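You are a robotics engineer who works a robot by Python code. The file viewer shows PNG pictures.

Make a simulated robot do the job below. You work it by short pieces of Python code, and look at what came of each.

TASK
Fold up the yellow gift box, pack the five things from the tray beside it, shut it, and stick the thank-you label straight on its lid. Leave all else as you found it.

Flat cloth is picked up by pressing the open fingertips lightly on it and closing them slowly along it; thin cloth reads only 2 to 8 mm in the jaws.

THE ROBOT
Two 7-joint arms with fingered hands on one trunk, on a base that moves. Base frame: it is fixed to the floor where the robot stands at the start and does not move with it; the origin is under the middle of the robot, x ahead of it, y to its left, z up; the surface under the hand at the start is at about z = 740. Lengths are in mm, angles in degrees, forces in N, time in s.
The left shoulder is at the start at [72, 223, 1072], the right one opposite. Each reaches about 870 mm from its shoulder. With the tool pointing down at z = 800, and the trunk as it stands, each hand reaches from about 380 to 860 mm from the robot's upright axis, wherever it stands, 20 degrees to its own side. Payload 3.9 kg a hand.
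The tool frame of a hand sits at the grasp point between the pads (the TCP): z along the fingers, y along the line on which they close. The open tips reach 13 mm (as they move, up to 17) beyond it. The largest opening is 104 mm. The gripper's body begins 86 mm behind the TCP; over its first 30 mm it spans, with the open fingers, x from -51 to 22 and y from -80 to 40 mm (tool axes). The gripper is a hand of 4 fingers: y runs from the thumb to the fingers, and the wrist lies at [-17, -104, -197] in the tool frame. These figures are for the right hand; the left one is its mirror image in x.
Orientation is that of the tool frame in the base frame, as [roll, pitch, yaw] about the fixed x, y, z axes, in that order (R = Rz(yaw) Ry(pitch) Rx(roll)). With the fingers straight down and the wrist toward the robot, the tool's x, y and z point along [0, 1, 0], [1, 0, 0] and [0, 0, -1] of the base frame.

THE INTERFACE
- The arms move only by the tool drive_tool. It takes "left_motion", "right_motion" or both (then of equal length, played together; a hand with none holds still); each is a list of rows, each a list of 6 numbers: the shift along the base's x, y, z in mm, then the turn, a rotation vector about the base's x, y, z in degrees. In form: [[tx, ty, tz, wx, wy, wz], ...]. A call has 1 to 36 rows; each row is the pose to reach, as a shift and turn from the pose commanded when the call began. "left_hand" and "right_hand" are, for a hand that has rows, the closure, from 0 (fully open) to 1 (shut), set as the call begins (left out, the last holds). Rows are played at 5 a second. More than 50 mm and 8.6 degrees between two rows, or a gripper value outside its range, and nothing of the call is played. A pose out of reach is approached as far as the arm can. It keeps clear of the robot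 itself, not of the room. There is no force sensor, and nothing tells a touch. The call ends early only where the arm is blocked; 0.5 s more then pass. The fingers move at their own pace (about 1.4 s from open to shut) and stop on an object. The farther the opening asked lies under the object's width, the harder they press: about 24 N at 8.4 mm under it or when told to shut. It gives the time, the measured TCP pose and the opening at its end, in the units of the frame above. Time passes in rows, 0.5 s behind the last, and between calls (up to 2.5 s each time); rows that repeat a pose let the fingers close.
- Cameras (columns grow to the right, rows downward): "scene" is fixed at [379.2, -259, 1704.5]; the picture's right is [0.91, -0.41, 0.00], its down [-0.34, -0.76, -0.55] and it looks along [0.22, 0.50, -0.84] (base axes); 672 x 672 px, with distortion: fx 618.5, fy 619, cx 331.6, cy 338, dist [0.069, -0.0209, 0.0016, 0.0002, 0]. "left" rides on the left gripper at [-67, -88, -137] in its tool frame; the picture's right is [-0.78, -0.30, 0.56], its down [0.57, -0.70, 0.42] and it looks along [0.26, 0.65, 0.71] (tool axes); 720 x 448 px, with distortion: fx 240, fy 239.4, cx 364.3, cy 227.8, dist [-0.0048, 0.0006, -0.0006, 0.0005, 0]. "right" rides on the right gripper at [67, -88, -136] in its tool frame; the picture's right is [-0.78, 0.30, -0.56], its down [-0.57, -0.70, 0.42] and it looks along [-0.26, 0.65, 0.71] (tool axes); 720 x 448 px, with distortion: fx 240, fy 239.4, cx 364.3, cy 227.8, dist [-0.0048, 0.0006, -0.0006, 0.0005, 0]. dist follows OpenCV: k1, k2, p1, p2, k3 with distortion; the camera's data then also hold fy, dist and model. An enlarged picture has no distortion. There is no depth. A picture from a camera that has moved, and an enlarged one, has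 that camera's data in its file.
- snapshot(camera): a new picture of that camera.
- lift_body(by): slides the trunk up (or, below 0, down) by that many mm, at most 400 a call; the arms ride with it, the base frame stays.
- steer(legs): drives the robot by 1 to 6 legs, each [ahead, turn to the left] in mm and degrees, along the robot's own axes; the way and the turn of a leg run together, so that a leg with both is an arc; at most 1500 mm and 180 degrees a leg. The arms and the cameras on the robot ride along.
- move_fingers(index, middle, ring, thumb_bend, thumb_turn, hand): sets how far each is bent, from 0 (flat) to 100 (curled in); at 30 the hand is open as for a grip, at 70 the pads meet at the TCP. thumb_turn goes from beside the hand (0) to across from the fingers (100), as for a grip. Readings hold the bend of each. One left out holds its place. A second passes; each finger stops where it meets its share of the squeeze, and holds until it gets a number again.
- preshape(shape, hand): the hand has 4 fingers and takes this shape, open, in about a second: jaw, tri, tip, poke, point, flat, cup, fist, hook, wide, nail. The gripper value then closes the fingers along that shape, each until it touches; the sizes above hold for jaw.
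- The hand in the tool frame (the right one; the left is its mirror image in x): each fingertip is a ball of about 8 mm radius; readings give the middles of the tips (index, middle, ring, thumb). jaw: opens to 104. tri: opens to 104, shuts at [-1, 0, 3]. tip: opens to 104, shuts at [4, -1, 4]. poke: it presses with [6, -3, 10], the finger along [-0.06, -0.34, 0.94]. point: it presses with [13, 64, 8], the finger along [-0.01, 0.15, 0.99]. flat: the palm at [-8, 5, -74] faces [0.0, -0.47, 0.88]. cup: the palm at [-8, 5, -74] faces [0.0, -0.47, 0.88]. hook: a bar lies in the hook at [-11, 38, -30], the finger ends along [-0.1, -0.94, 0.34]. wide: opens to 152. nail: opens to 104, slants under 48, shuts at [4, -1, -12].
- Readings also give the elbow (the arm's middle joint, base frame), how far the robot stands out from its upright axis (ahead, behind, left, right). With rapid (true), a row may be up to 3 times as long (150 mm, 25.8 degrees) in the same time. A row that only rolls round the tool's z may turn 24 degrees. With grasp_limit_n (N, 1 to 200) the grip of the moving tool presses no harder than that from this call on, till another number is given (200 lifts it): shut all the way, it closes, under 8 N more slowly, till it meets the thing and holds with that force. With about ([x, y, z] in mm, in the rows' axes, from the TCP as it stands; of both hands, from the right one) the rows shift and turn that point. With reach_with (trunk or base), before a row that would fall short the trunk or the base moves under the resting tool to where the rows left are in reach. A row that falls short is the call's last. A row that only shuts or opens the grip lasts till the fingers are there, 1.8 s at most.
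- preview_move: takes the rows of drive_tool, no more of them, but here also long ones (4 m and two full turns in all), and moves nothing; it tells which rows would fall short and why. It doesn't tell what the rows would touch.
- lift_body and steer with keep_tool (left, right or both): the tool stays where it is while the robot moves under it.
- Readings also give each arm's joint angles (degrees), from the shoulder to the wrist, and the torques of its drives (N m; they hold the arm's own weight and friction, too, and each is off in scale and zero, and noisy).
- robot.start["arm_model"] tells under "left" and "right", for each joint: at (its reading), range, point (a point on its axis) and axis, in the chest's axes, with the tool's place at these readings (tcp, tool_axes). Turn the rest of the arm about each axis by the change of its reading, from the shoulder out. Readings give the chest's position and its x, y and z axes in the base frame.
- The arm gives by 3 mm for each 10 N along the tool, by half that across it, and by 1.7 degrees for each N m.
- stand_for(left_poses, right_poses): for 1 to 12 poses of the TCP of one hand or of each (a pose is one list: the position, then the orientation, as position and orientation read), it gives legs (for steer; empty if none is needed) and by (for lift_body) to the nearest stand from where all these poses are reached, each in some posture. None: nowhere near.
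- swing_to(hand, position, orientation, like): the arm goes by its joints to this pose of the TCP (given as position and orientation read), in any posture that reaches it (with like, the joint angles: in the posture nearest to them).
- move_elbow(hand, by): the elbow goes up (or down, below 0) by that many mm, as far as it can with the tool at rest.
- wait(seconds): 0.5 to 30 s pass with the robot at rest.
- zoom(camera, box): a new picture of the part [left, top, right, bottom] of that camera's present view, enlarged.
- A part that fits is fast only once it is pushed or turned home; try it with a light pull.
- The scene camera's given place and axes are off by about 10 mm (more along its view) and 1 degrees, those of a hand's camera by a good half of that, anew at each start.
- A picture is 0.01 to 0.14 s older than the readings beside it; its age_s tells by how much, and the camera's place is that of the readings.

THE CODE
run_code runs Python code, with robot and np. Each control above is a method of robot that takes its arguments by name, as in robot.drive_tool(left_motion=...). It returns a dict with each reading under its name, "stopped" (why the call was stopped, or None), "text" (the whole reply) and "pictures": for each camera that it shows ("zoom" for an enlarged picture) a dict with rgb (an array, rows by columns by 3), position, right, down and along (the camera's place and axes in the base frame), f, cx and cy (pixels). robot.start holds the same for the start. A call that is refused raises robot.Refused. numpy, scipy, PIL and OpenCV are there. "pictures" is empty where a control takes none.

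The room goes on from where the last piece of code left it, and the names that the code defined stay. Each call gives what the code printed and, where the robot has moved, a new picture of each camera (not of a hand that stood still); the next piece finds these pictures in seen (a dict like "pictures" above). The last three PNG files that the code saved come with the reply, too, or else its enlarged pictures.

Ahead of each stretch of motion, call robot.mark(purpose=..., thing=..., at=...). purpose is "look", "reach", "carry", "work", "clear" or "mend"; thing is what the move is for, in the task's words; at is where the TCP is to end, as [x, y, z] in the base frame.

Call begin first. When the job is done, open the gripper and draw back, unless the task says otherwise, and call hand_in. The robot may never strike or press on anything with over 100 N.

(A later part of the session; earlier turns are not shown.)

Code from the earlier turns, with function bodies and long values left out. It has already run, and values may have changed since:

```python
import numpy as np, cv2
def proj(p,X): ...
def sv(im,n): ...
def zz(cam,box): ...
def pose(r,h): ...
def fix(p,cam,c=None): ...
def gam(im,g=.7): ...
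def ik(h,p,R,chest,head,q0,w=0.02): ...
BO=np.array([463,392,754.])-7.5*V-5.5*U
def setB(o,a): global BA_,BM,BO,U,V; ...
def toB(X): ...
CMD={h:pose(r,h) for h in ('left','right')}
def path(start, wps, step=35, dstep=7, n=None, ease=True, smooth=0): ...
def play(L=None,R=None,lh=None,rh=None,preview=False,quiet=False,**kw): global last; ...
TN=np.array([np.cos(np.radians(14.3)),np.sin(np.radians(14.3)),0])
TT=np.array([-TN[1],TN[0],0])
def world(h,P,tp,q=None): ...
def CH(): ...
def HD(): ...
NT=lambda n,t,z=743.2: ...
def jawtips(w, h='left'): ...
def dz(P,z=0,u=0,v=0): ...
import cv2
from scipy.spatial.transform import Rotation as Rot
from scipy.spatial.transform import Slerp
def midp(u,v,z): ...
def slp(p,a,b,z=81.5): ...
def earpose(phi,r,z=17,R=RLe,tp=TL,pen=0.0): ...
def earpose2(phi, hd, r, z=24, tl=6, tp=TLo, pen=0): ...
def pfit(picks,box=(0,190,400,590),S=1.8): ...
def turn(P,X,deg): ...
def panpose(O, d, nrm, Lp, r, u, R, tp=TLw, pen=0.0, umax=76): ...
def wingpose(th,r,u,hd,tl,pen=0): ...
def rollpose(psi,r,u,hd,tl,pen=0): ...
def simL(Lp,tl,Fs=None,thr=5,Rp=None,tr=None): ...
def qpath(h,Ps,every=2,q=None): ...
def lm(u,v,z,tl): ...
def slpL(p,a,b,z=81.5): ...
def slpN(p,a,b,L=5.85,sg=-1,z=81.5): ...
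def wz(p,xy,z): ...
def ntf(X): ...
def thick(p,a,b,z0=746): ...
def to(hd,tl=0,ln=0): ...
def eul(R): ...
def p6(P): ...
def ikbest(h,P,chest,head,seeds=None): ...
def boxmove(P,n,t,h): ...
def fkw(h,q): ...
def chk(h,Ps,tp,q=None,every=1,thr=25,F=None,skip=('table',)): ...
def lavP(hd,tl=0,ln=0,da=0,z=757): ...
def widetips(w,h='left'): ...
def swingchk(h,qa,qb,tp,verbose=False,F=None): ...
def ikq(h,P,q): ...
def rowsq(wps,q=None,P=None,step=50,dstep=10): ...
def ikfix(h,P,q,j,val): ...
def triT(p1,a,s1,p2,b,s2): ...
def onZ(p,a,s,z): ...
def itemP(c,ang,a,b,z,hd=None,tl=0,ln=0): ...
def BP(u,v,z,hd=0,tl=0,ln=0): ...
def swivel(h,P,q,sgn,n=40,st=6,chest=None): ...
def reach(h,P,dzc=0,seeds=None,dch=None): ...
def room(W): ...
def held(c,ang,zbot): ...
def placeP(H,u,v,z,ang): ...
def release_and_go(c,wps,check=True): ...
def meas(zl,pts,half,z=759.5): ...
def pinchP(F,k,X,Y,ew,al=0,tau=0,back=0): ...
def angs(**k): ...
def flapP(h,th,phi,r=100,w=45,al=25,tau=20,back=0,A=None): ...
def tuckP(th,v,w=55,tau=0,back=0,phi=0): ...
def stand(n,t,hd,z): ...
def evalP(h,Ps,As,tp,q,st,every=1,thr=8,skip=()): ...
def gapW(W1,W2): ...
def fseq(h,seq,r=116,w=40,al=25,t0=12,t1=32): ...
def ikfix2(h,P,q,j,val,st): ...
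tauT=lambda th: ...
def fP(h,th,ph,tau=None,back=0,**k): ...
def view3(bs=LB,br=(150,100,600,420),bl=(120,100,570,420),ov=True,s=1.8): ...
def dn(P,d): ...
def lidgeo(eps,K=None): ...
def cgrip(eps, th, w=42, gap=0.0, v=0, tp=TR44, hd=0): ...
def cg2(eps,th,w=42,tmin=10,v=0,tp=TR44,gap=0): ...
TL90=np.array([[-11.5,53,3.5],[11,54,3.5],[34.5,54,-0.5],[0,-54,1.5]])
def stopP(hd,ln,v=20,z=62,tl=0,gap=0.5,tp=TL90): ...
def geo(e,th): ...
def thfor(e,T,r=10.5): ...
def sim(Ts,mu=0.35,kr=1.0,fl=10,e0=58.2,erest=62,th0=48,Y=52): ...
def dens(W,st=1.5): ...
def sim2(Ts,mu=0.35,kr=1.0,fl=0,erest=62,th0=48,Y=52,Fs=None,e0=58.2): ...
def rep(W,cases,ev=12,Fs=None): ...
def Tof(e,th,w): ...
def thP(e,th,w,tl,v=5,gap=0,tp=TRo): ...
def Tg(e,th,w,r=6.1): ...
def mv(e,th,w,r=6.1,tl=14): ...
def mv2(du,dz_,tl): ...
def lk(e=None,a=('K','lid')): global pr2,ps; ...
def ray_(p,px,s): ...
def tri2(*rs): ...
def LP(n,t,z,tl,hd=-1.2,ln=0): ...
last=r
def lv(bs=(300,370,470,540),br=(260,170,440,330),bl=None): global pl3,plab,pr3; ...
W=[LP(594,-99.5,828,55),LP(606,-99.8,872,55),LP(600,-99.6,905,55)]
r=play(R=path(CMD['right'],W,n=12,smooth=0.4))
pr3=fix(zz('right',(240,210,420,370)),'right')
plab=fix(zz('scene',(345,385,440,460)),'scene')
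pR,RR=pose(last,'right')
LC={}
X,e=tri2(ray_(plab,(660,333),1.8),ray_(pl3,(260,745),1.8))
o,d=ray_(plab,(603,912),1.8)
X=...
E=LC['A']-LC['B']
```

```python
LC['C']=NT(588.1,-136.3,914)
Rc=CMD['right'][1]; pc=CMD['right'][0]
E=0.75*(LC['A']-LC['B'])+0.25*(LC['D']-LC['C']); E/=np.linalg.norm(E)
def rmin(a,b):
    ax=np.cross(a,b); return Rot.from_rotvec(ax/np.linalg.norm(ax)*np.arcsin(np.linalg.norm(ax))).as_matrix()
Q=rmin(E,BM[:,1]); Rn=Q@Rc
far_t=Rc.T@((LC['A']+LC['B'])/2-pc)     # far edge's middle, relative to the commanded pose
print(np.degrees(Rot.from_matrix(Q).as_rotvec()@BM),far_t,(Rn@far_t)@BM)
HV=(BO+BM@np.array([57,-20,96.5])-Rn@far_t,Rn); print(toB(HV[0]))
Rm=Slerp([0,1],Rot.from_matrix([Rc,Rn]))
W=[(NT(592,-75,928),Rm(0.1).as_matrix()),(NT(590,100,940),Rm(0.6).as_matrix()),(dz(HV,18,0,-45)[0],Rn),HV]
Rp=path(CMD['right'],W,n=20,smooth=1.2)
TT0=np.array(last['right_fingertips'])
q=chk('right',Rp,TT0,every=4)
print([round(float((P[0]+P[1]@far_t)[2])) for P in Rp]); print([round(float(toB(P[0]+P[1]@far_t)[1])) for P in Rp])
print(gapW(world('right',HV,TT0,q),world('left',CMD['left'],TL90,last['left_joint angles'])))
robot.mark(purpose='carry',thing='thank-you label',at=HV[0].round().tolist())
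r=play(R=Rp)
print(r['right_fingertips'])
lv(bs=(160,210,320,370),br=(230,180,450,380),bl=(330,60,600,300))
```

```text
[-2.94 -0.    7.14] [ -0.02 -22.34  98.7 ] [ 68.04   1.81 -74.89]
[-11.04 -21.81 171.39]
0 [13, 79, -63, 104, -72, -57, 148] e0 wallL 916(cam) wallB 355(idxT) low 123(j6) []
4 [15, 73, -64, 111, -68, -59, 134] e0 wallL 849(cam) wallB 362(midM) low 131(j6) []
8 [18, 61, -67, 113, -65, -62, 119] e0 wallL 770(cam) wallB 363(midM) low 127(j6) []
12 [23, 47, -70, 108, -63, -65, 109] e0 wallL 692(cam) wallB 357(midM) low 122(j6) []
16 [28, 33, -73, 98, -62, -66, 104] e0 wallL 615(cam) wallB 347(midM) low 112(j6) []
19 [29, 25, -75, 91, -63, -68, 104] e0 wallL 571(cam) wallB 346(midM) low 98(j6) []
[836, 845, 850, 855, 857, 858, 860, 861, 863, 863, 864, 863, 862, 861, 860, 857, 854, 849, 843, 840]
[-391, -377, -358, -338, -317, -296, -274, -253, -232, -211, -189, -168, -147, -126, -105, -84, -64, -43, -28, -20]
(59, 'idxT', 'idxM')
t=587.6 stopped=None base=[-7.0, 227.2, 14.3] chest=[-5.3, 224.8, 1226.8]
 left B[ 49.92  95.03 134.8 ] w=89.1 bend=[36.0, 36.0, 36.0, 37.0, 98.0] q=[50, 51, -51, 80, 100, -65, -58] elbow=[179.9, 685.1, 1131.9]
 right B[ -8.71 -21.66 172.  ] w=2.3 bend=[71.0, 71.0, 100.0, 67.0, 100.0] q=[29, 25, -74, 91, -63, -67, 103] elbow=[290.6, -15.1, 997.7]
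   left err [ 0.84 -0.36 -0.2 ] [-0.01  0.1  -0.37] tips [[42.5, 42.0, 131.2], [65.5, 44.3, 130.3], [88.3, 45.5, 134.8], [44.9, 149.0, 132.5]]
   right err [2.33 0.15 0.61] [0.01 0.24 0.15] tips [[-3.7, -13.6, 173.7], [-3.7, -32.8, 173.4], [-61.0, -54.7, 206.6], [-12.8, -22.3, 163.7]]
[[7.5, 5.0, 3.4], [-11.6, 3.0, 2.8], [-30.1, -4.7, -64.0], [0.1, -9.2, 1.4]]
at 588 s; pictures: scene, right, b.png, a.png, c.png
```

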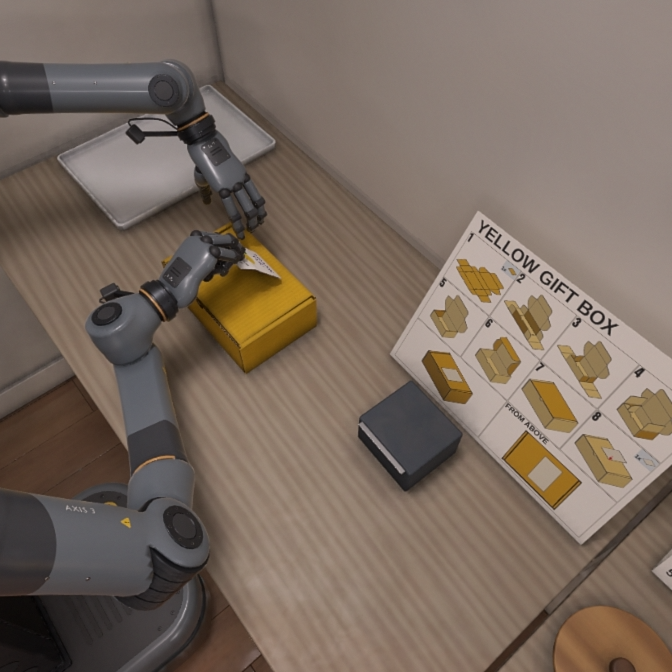

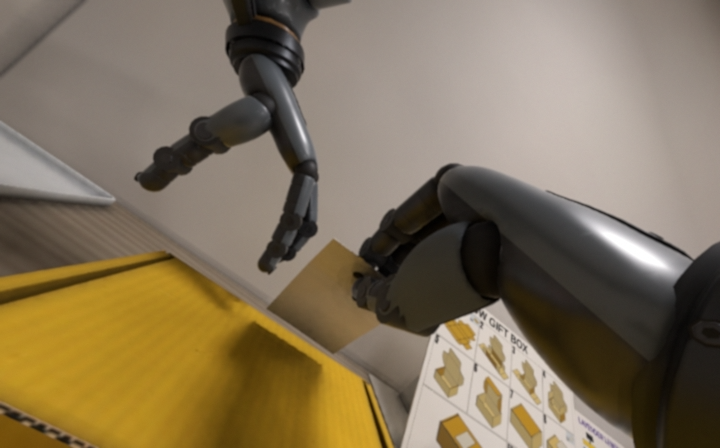

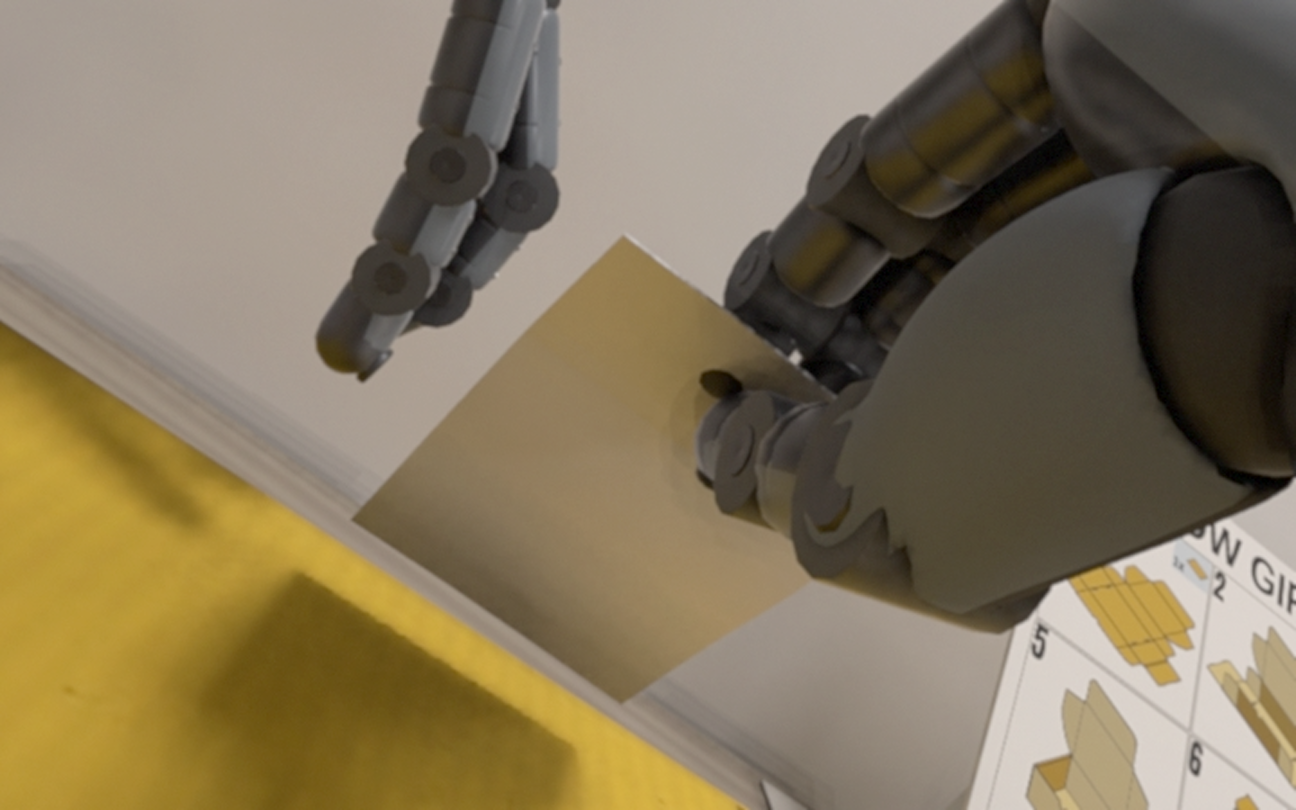

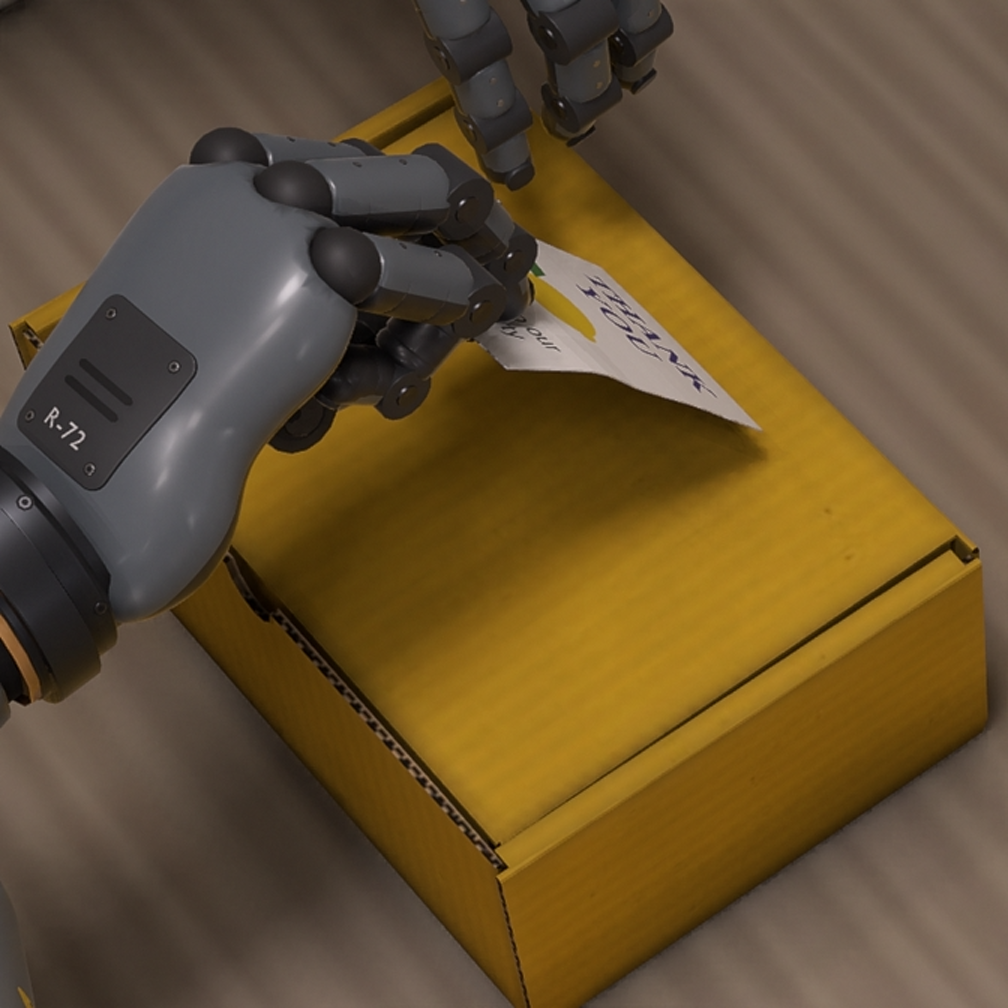

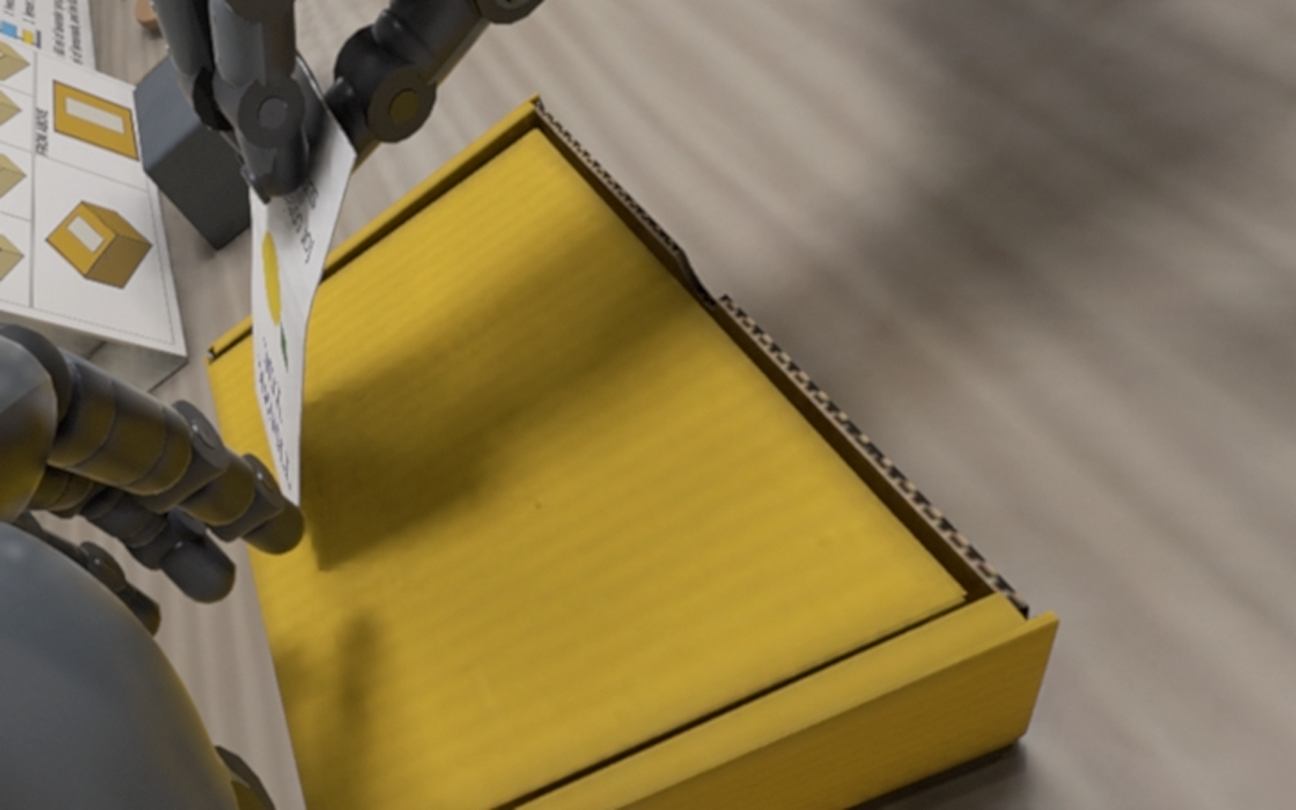

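```python
for nm,rs in (('A',[ray_(plab,(589,261),1.5),ray_(pr3,(351,520),1.8)]),('B',[ray_(plab,(762,431),1.5),ray_(pr3,(622,704),1.8)]),('D',[ray_(pr3,(625,234),1.8),ray_(pl3,(356,160),1.8)]),('C',[ray_(plab,(506,369),1.5),ray_(pl3,(298,55),1.8)])):
    X,e=tri2(*rs); LC[nm]=X; print(nm,toB(X).round(1),e)
def edge(a,b):
    E=(a-b)@BM; return 'len %.1f heading %.2f roll %.2f'%(np.linalg.norm(E),np.degrees(np.arctan2(-E[0],E[1])),np.degrees(np.arcsin(E[2]/np.linalg.norm(E))))
print(edge(LC['A'],LC['B']),'|',edge(LC['D'],LC['C']))
# sub-pixel line fits in the scene picture: label far edge and the box's back edge
def linefit(p,a,b,s,n=40,rad=5):
    g=cv2.GaussianBlur(p['rgb'].astype(np.float32),(0,0),0.8); a=(np.array(a)+.5)/s-.5; b=(np.array(b)+.5)/s-.5; d=(b-a)/np.linalg.norm(b-a); nn=np.array([-d[1],d[0]]); pts=[]
    from scipy.ndimage import map_coordinates
    for t in np.linspace(0.06,0.94,n):
        c=a+(b-a)*t; o=np.arange(-rad,rad+.01,.25); xy=c+o[:,None]*nn
        v=np.stack([map_coordinates(g[...,k],[xy[:,1],xy[:,0]],order=1) for k in range(3)],1); gr=np.linalg.norm(np.gradient(v,axis=0),axis=1); w=np.clip(gr-0.6*gr.max(),0,None); pts.append(c+nn*(w@o/w.sum()))
    pts=np.array(pts); vx,vy,x0,y0=cv2.fitLine(pts.astype(np.float32),cv2.DIST_HUBER,0.3,.01,.01).ravel(); dd=np.array([vx,vy]); c=np.array([x0,y0])
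    return c+dd*((a-c)@dd),c+dd*((b-c)@dd),float(np.median(np.abs((pts-c)@np.array([-vy,vx]))))
def onB(p,xy,z):
    o,d=ray_(p,xy,1); return toB(o+d*(BO[2]+z-o[2])/d[2])
def hdg(p,a,b,s,z,**k):
    x,y,e=linefit(p,a,b,s,**k); X,Y=onB(p,x,z),onB(p,y,z); D=X-Y; h=np.degrees(np.arctan2(-D[0],D[1])); h=(h+45)%90-45
    return X[:2].round(1),Y[:2].round(1),round(float(h),2),round(e,2)
print('label far',hdg(plab,(589,261),(762,431),1.5,toB(LC['A']+LC['B'])[2]*0+96.5))
print('box back',hdg(plab,(580,157),(950,525),1.5,82))
print('box right',hdg(plab,(540,1000),(985,722),1.5,0))
print('box front',hdg(plab,(180,612),(520,1000),1.5,0))
```

```text
A [ 52.2  19.1 100.5] [1.6, 1.6]
B [ 54.6 -57.5  97.4] [0.1, 0.1]
D [-19.8  17.5 181.3] [1.0, 1.0]
C [-18.5 -53.1 175.8] [1.5, 1.5]
len 76.6 heading 1.75 roll 2.28 | len 70.9 heading 1.04 roll 4.46
label far (array([55.3, 24.3]), array([ 55.7, -56.6]), 0.29, 1.56)
box back (array([83.2, 69.9]), array([  81.8, -106.5]), -0.44, 0.06)
box right (array([ -74.2, -113.3]), array([  80.4, -121.4]), -2.99, 0.93)
box front (array([-80. ,  65.5]), array([ -79.9, -109. ]), 0.03, 0.69)
at 588 s; pictures: none, as the robot has not moved
```

```python
pS=fix(zz('scene',(225,222,325,322)),'scene'); pQ=fix(zz('right',(190,260,370,400)),'right')
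def uvp(p,X): return proj(p,BO+BM@np.array(X,float))[0]
def plane(p,a,b,rad):
    x,y,e=linefit(p,a,b,1,rad=rad); x,y,e=linefit(p,x,y,1,rad=3); n=np.cross(ray_(p,x,1)[1],ray_(p,y,1)[1]); return n/np.linalg.norm(n),x,y,e
out={}
ims={id(pS):pS['rgb'].copy(),id(pQ):pQ['rgb'].copy()}
for nm,(a,b) in (('label',(toB(LC['A']),toB(LC['B']))),('back',((81,60,82),(81,-90,82)))):
    ns=[]
    for p in (pS,pQ):
        if nm=='label' and p is pS:
            a2=proj(p,BO+BM@np.array([55.3,19,96.5]))[0]; a2=proj(p,sum(np.array(ray_(plab,(589,261),1.5))*[[1],[1000]]))[0]; b2=proj(p,sum(np.array(ray_(plab,(762,431),1.5))*[[1],[1000]]))[0]
        else: a2,b2=uvp(p,a),uvp(p,b)
        n,x,y,e=plane(p,a2,b2,7); ns.append(n); print(nm,round(e,2))
        for c in (x,y): cv2.circle(ims[id(p)],tuple(np.round(c).astype(int).tolist()),2,(255,0,0),-1)
    d=np.cross(*ns); d=d@BM; d*=np.sign(d[1])/np.linalg.norm(d); out[nm]=d; print(nm,'heading %.2f roll %.2f'%(np.degrees(np.arctan2(-d[0],d[1])),np.degrees(np.arcsin(d[2]))),'plane angle',np.degrees(np.arccos(abs(ns[0]@ns[1]))).round())
sv(cv2.resize(ims[id(pS)],None,fx=1.6,fy=1.6,interpolation=cv2.INTER_CUBIC),'a.png'); sv(cv2.resize(ims[id(pQ)],None,fx=1.8,fy=1.8,interpolation=cv2.INTER_CUBIC),'b.png')
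```

```text
label 0.41
label 0.24
label heading 0.04 roll 0.98 plane angle 47.0
back 0.07
back 0.05
back heading -0.49 roll -0.12 plane angle 45.0
at 588 s; pictures: a.png, b.png
```

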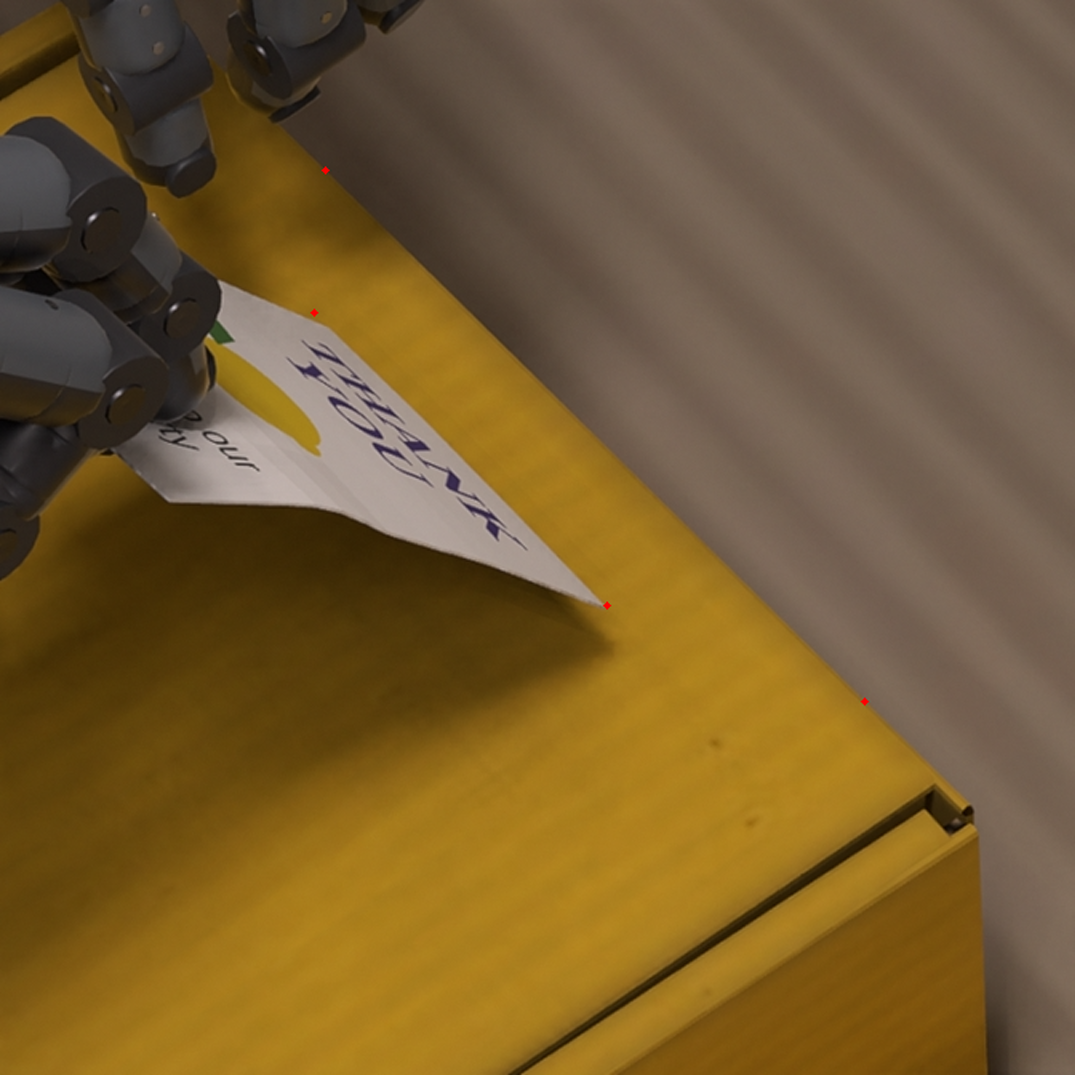

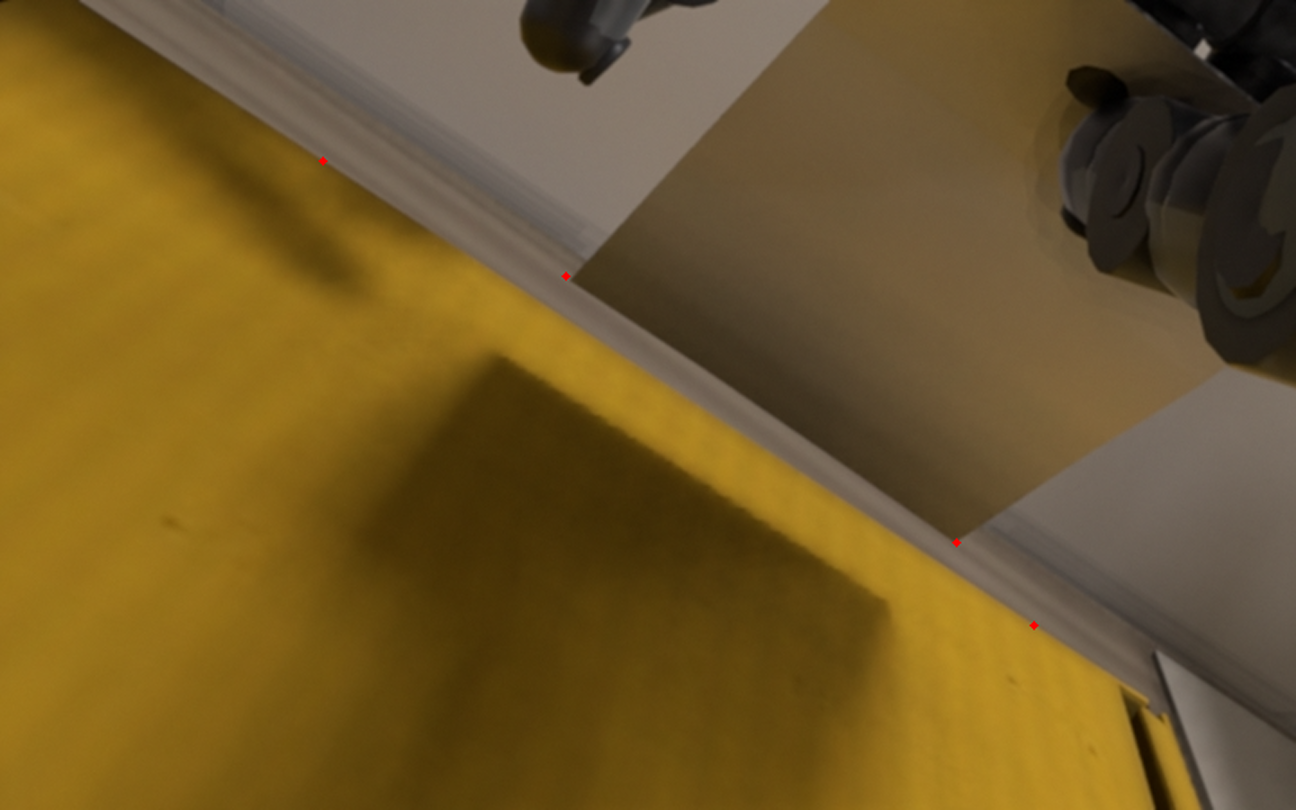

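```python
pc,Rc=CMD['right']; Ff=pc+Rc@far_t
Q=rmin(BM@out['label'],BM@out['back']); Rn=Q@Rc; print(np.degrees(Rot.from_matrix(Q).as_rotvec()@BM))
Ft=Ff+BM@np.array([2.5,0,-16.0]); off=(Rn@far_t)@BM; print(off)
def arcP(a,rad): return (Ft-BM@np.array([rad*np.cos(np.radians(a)),off[1],-rad*np.sin(np.radians(a))]),Rn)
W=[(Ft-Rn@far_t,Rn)]+[arcP(a,r_) for a,r_ in ((43,101.4),(37,101.8),(31,102),(25,101.8),(19,101.4),(14.5,101))]
for P in W: print(toB(P[0]).round(1))
Rp=path(CMD['right'],W[:1],n=4,ease=False)+path(W[0],W[1:],n=10,ease=False)
q=chk('right',Rp[-4:],TT0,every=3)
robot.mark(purpose='carry',thing='thank-you label',at=W[-1][0].round().tolist())
r=play(R=Rp)
print(r['right_fingertips'])
lv(bs=(170,220,320,370),br=(230,150,450,350),bl=(330,80,560,280))
```

```text
[-1.11  0.01 -0.53]
[ 68.04  -0.26 -74.91]
[ -8.5 -19.7 155.4]
[-14.7 -19.7 149.7]
[-21.8 -19.7 141.8]
[-27.9 -19.7 133. ]
[-32.8 -19.7 123.5]
[-36.4 -19.7 113.5]
[-38.3 -19.7 105.8]
0 [27, 22, -78, 84, -68, -70, 109] e0 wallL 568(cam) wallB 368(midM) low 53(j6) [('lid/thM', 24.9)]
3 [26, 22, -79, 81, -69, -70, 112] e0 wallL 568(cam) wallB 373(midM) low 37(j6) [('lid/thM', 8.2), ('F/thM', 8.5), ('lid/thT', 9.2), ('tuck/thM', 11.8)]
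t=590.8 stopped=None base=[-7.0, 227.2, 14.3] chest=[-6.4, 224.8, 1226.0]
 left B[ 49.92  95.03 134.9 ] w=89.1 bend=[36.0, 36.0, 36.0, 37.0, 98.0] q=[50, 51, -51, 80, 100, -65, -58] elbow=[179.9, 685.1, 1131.9]
 right B[-36.98 -19.96 106.4 ] w=0.0 bend=[71.0, 71.0, 100.0, 68.0, 100.0] q=[26, 22, -79, 82, -69, -70, 112] elbow=[272.8, -4.7, 981.5]
   left err [ 0.84 -0.36 -0.1 ] [-0.01  0.1  -0.37] tips [[42.5, 42.0, 131.3], [65.5, 44.3, 130.4], [88.3, 45.5, 134.9], [44.9, 149.0, 132.6]]
   right err [ 1.3  -0.23  0.61] [0.43 0.17 0.17] tips [[-32.9, -11.5, 107.7], [-32.1, -31.1, 108.0], [-89.6, -52.1, 141.4], [-40.9, -20.5, 97.5]]
[[8.0, 4.2, 2.8], [-11.6, 3.0, 2.8], [-30.1, -4.7, -64.0], [0.3, -9.5, 1.9]]
at 591 s; pictures: scene, right, b.png, a.png, c.png
```

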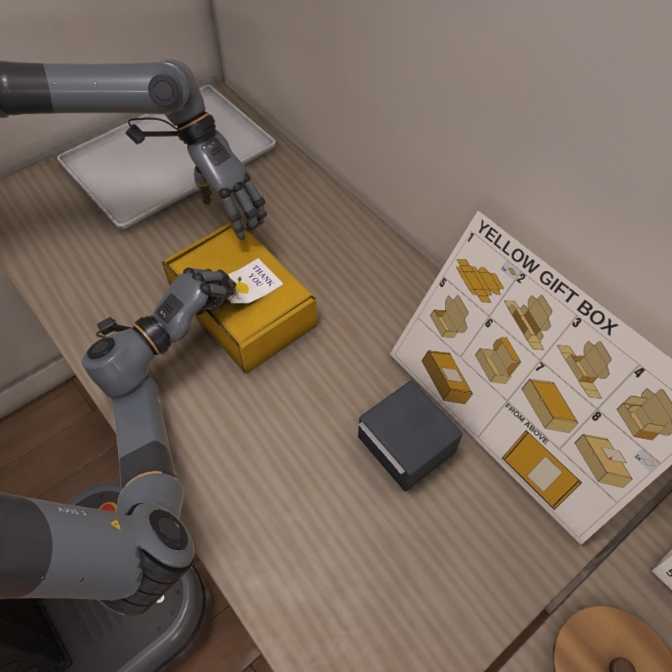

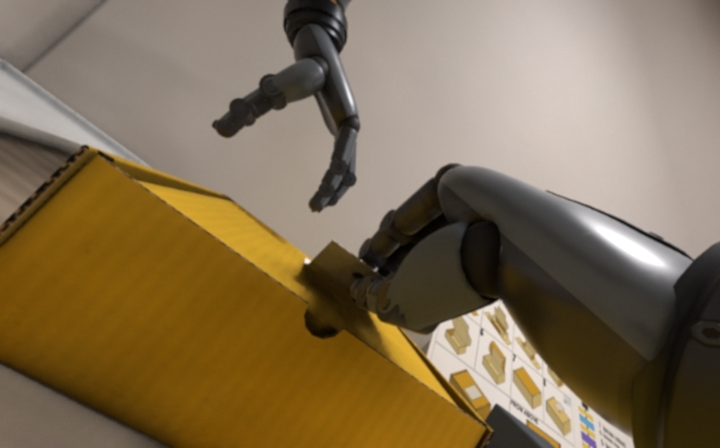

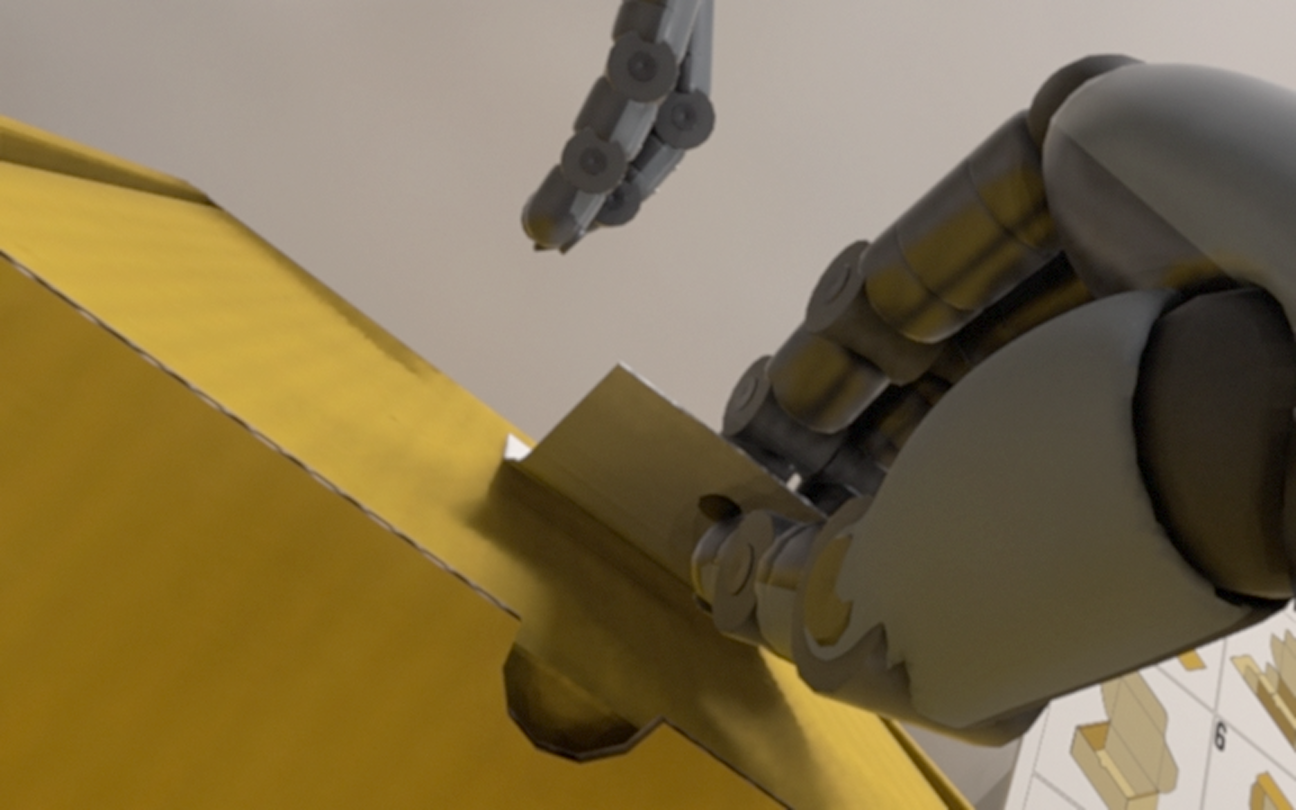

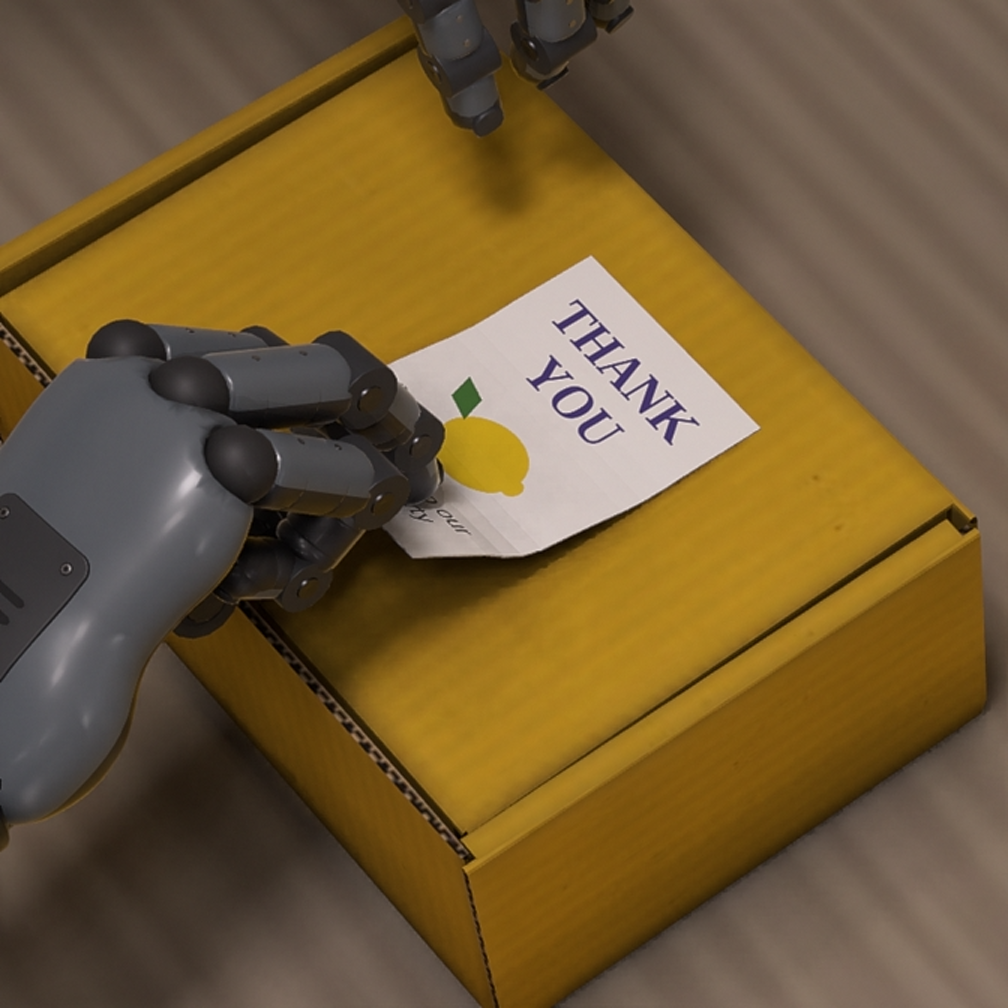

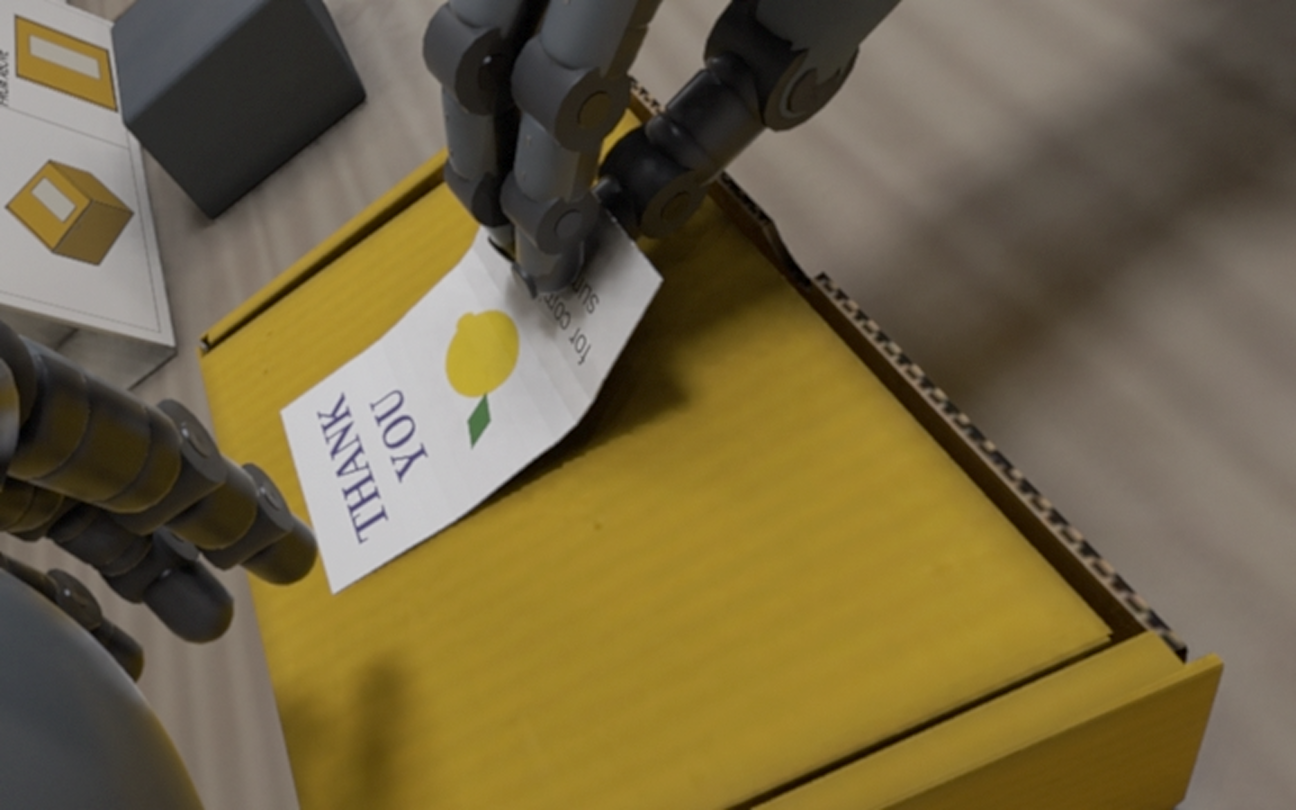

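```python
print('label far',hdg(plab,(591,256),(760,428),1.5,82.3,rad=4))
print('box back',hdg(plab,(560,112),(945,500),1.5,82.3,rad=4))
print('label left',hdg(plab,(591,256),(490,317),1.5,82,rad=4))
print('label right',hdg(plab,(760,428),(668,486),1.5,82,rad=4))
print('Lcam far',hdg(pl3,(281,411),(305,497),1.8,82.3,rad=4),'left',hdg(pl3,(333,593),(450,525),1.8,82,rad=4),'back',hdg(pl3,(252,600),(298,800),1.8,82.3,rad=4))
print([toB(tri2(ray_(plab,a,1.5),ray_(pl3,b,1.8))[0]).round(1) for a,b in (((591,256),(333,593)),((760,428),(281,411)))])
```

```text
label far (array([58.1, 17.3]), array([ 57.1, -58.7]), -0.71, 0.08)
box back (array([83.4, 65.1]), array([  80.9, -108. ]), -0.81, 0.09)
label left (array([58.1, 17.9]), array([24.8, 18.3]), -0.65, 0.05)
label right (array([ 57. , -58.5]), array([ 27.1, -58.2]), -0.58, 0.06)
Lcam far (array([ 57.3, -58.4]), array([ 57.8, -19.4]), -0.64, 0.05) left (array([57.7, 17.7]), array([21.3, 18.4]), -1.13, 0.05) back (array([82.2,  3.8]), array([82.5, 68.1]), -0.26, 0.05)
[array([57.9, 17.5, 82. ]), array([ 57. , -58.6,  82. ])]
at 591 s; pictures: none, as the robot has not moved
```

```python
TL36=jawtips(36,'left')
def PR(u,z,v=-20.5): return BP(u,v,z,-85)
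Lp=path(CMD['left'],[PR(42,128,30),PR(38,114),PR(37.5,100)],n=8,smooth=0.6)+[PR(37.5,94.5),PR(37.5,90.5),PR(37.5,90.5)]
q=np.array(last['left_joint angles'],float); WR=world('right',CMD['right'],TT0,last['right_joint angles'])
for P in Lp[::2]:
    q,e=ik('left',P[0],P[1],CH(),HD(),q); print(np.round(q).astype(int),round(e,1),gapW(world('left',P,TL36,q),WR))
robot.mark(purpose='work',thing='thank-you label',at=Lp[-1][0].round().tolist())
r=play(L=Lp,lh=0.76)
print(r['left_fingertips'])
lv(bs=(170,220,320,370),br=(230,150,450,350),bl=(300,120,530,320))
```

```text
[ 50  50 -51  81 100 -64 -56] 0.0 (88, 'idxM', 'idxM')
[ 51  47 -53  82  97 -62 -52] 0.0 (65, 'idxM', 'idxM')
[ 52  43 -56  82  94 -60 -48] 0.0 (49, 'idxM', 'midM')
[ 53  39 -58  80  91 -58 -46] 0.0 (50, 'idxM', 'midM')
[ 52  38 -58  79  91 -57 -47] 0.0 (49, 'idxP', 'midM')
[ 52  38 -58  78  91 -57 -48] 0.0 (49, 'idxP', 'midM')
t=593.1 stopped=None base=[-7.0, 227.2, 14.3] chest=[-5.9, 224.5, 1227.9]
 left B[ 38.97 -22.61  92.8 ] w=36.2 bend=[56.0, 56.0, 56.0, 56.0, 100.0] q=[53, 38, -58, 78, 91, -57, -48] elbow=[219.1, 632.3, 1106.5]
 right B[-37.35 -20.17 106.8 ] w=0.0 bend=[71.0, 71.0, 100.0, 68.0, 100.0] q=[26, 22, -79, 82, -69, -70, 112] elbow=[271.2, -7.3, 982.1]
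   left err [ 1.47 -2.11  2.3 ] [ 0.    0.   -0.26] tips [[31.6, -48.8, 88.7], [51.4, -48.0, 88.8], [73.3, -46.9, 93.2], [37.1, 4.6, 89.9]]
   right err [ 0.94 -0.44  1.01] [0.33 0.17 0.07] tips [[-33.3, -11.7, 108.1], [-31.4, -30.5, 107.8], [-90.0, -52.1, 141.8], [-41.3, -20.7, 97.9]]
[[-9.5, 25.5, 4.1], [10.3, 26.3, 4.0], [32.2, 27.0, -0.4], [0.4, -27.3, 2.9]]
at 593 s; pictures: scene, left, b.png, a.png, c.png
```

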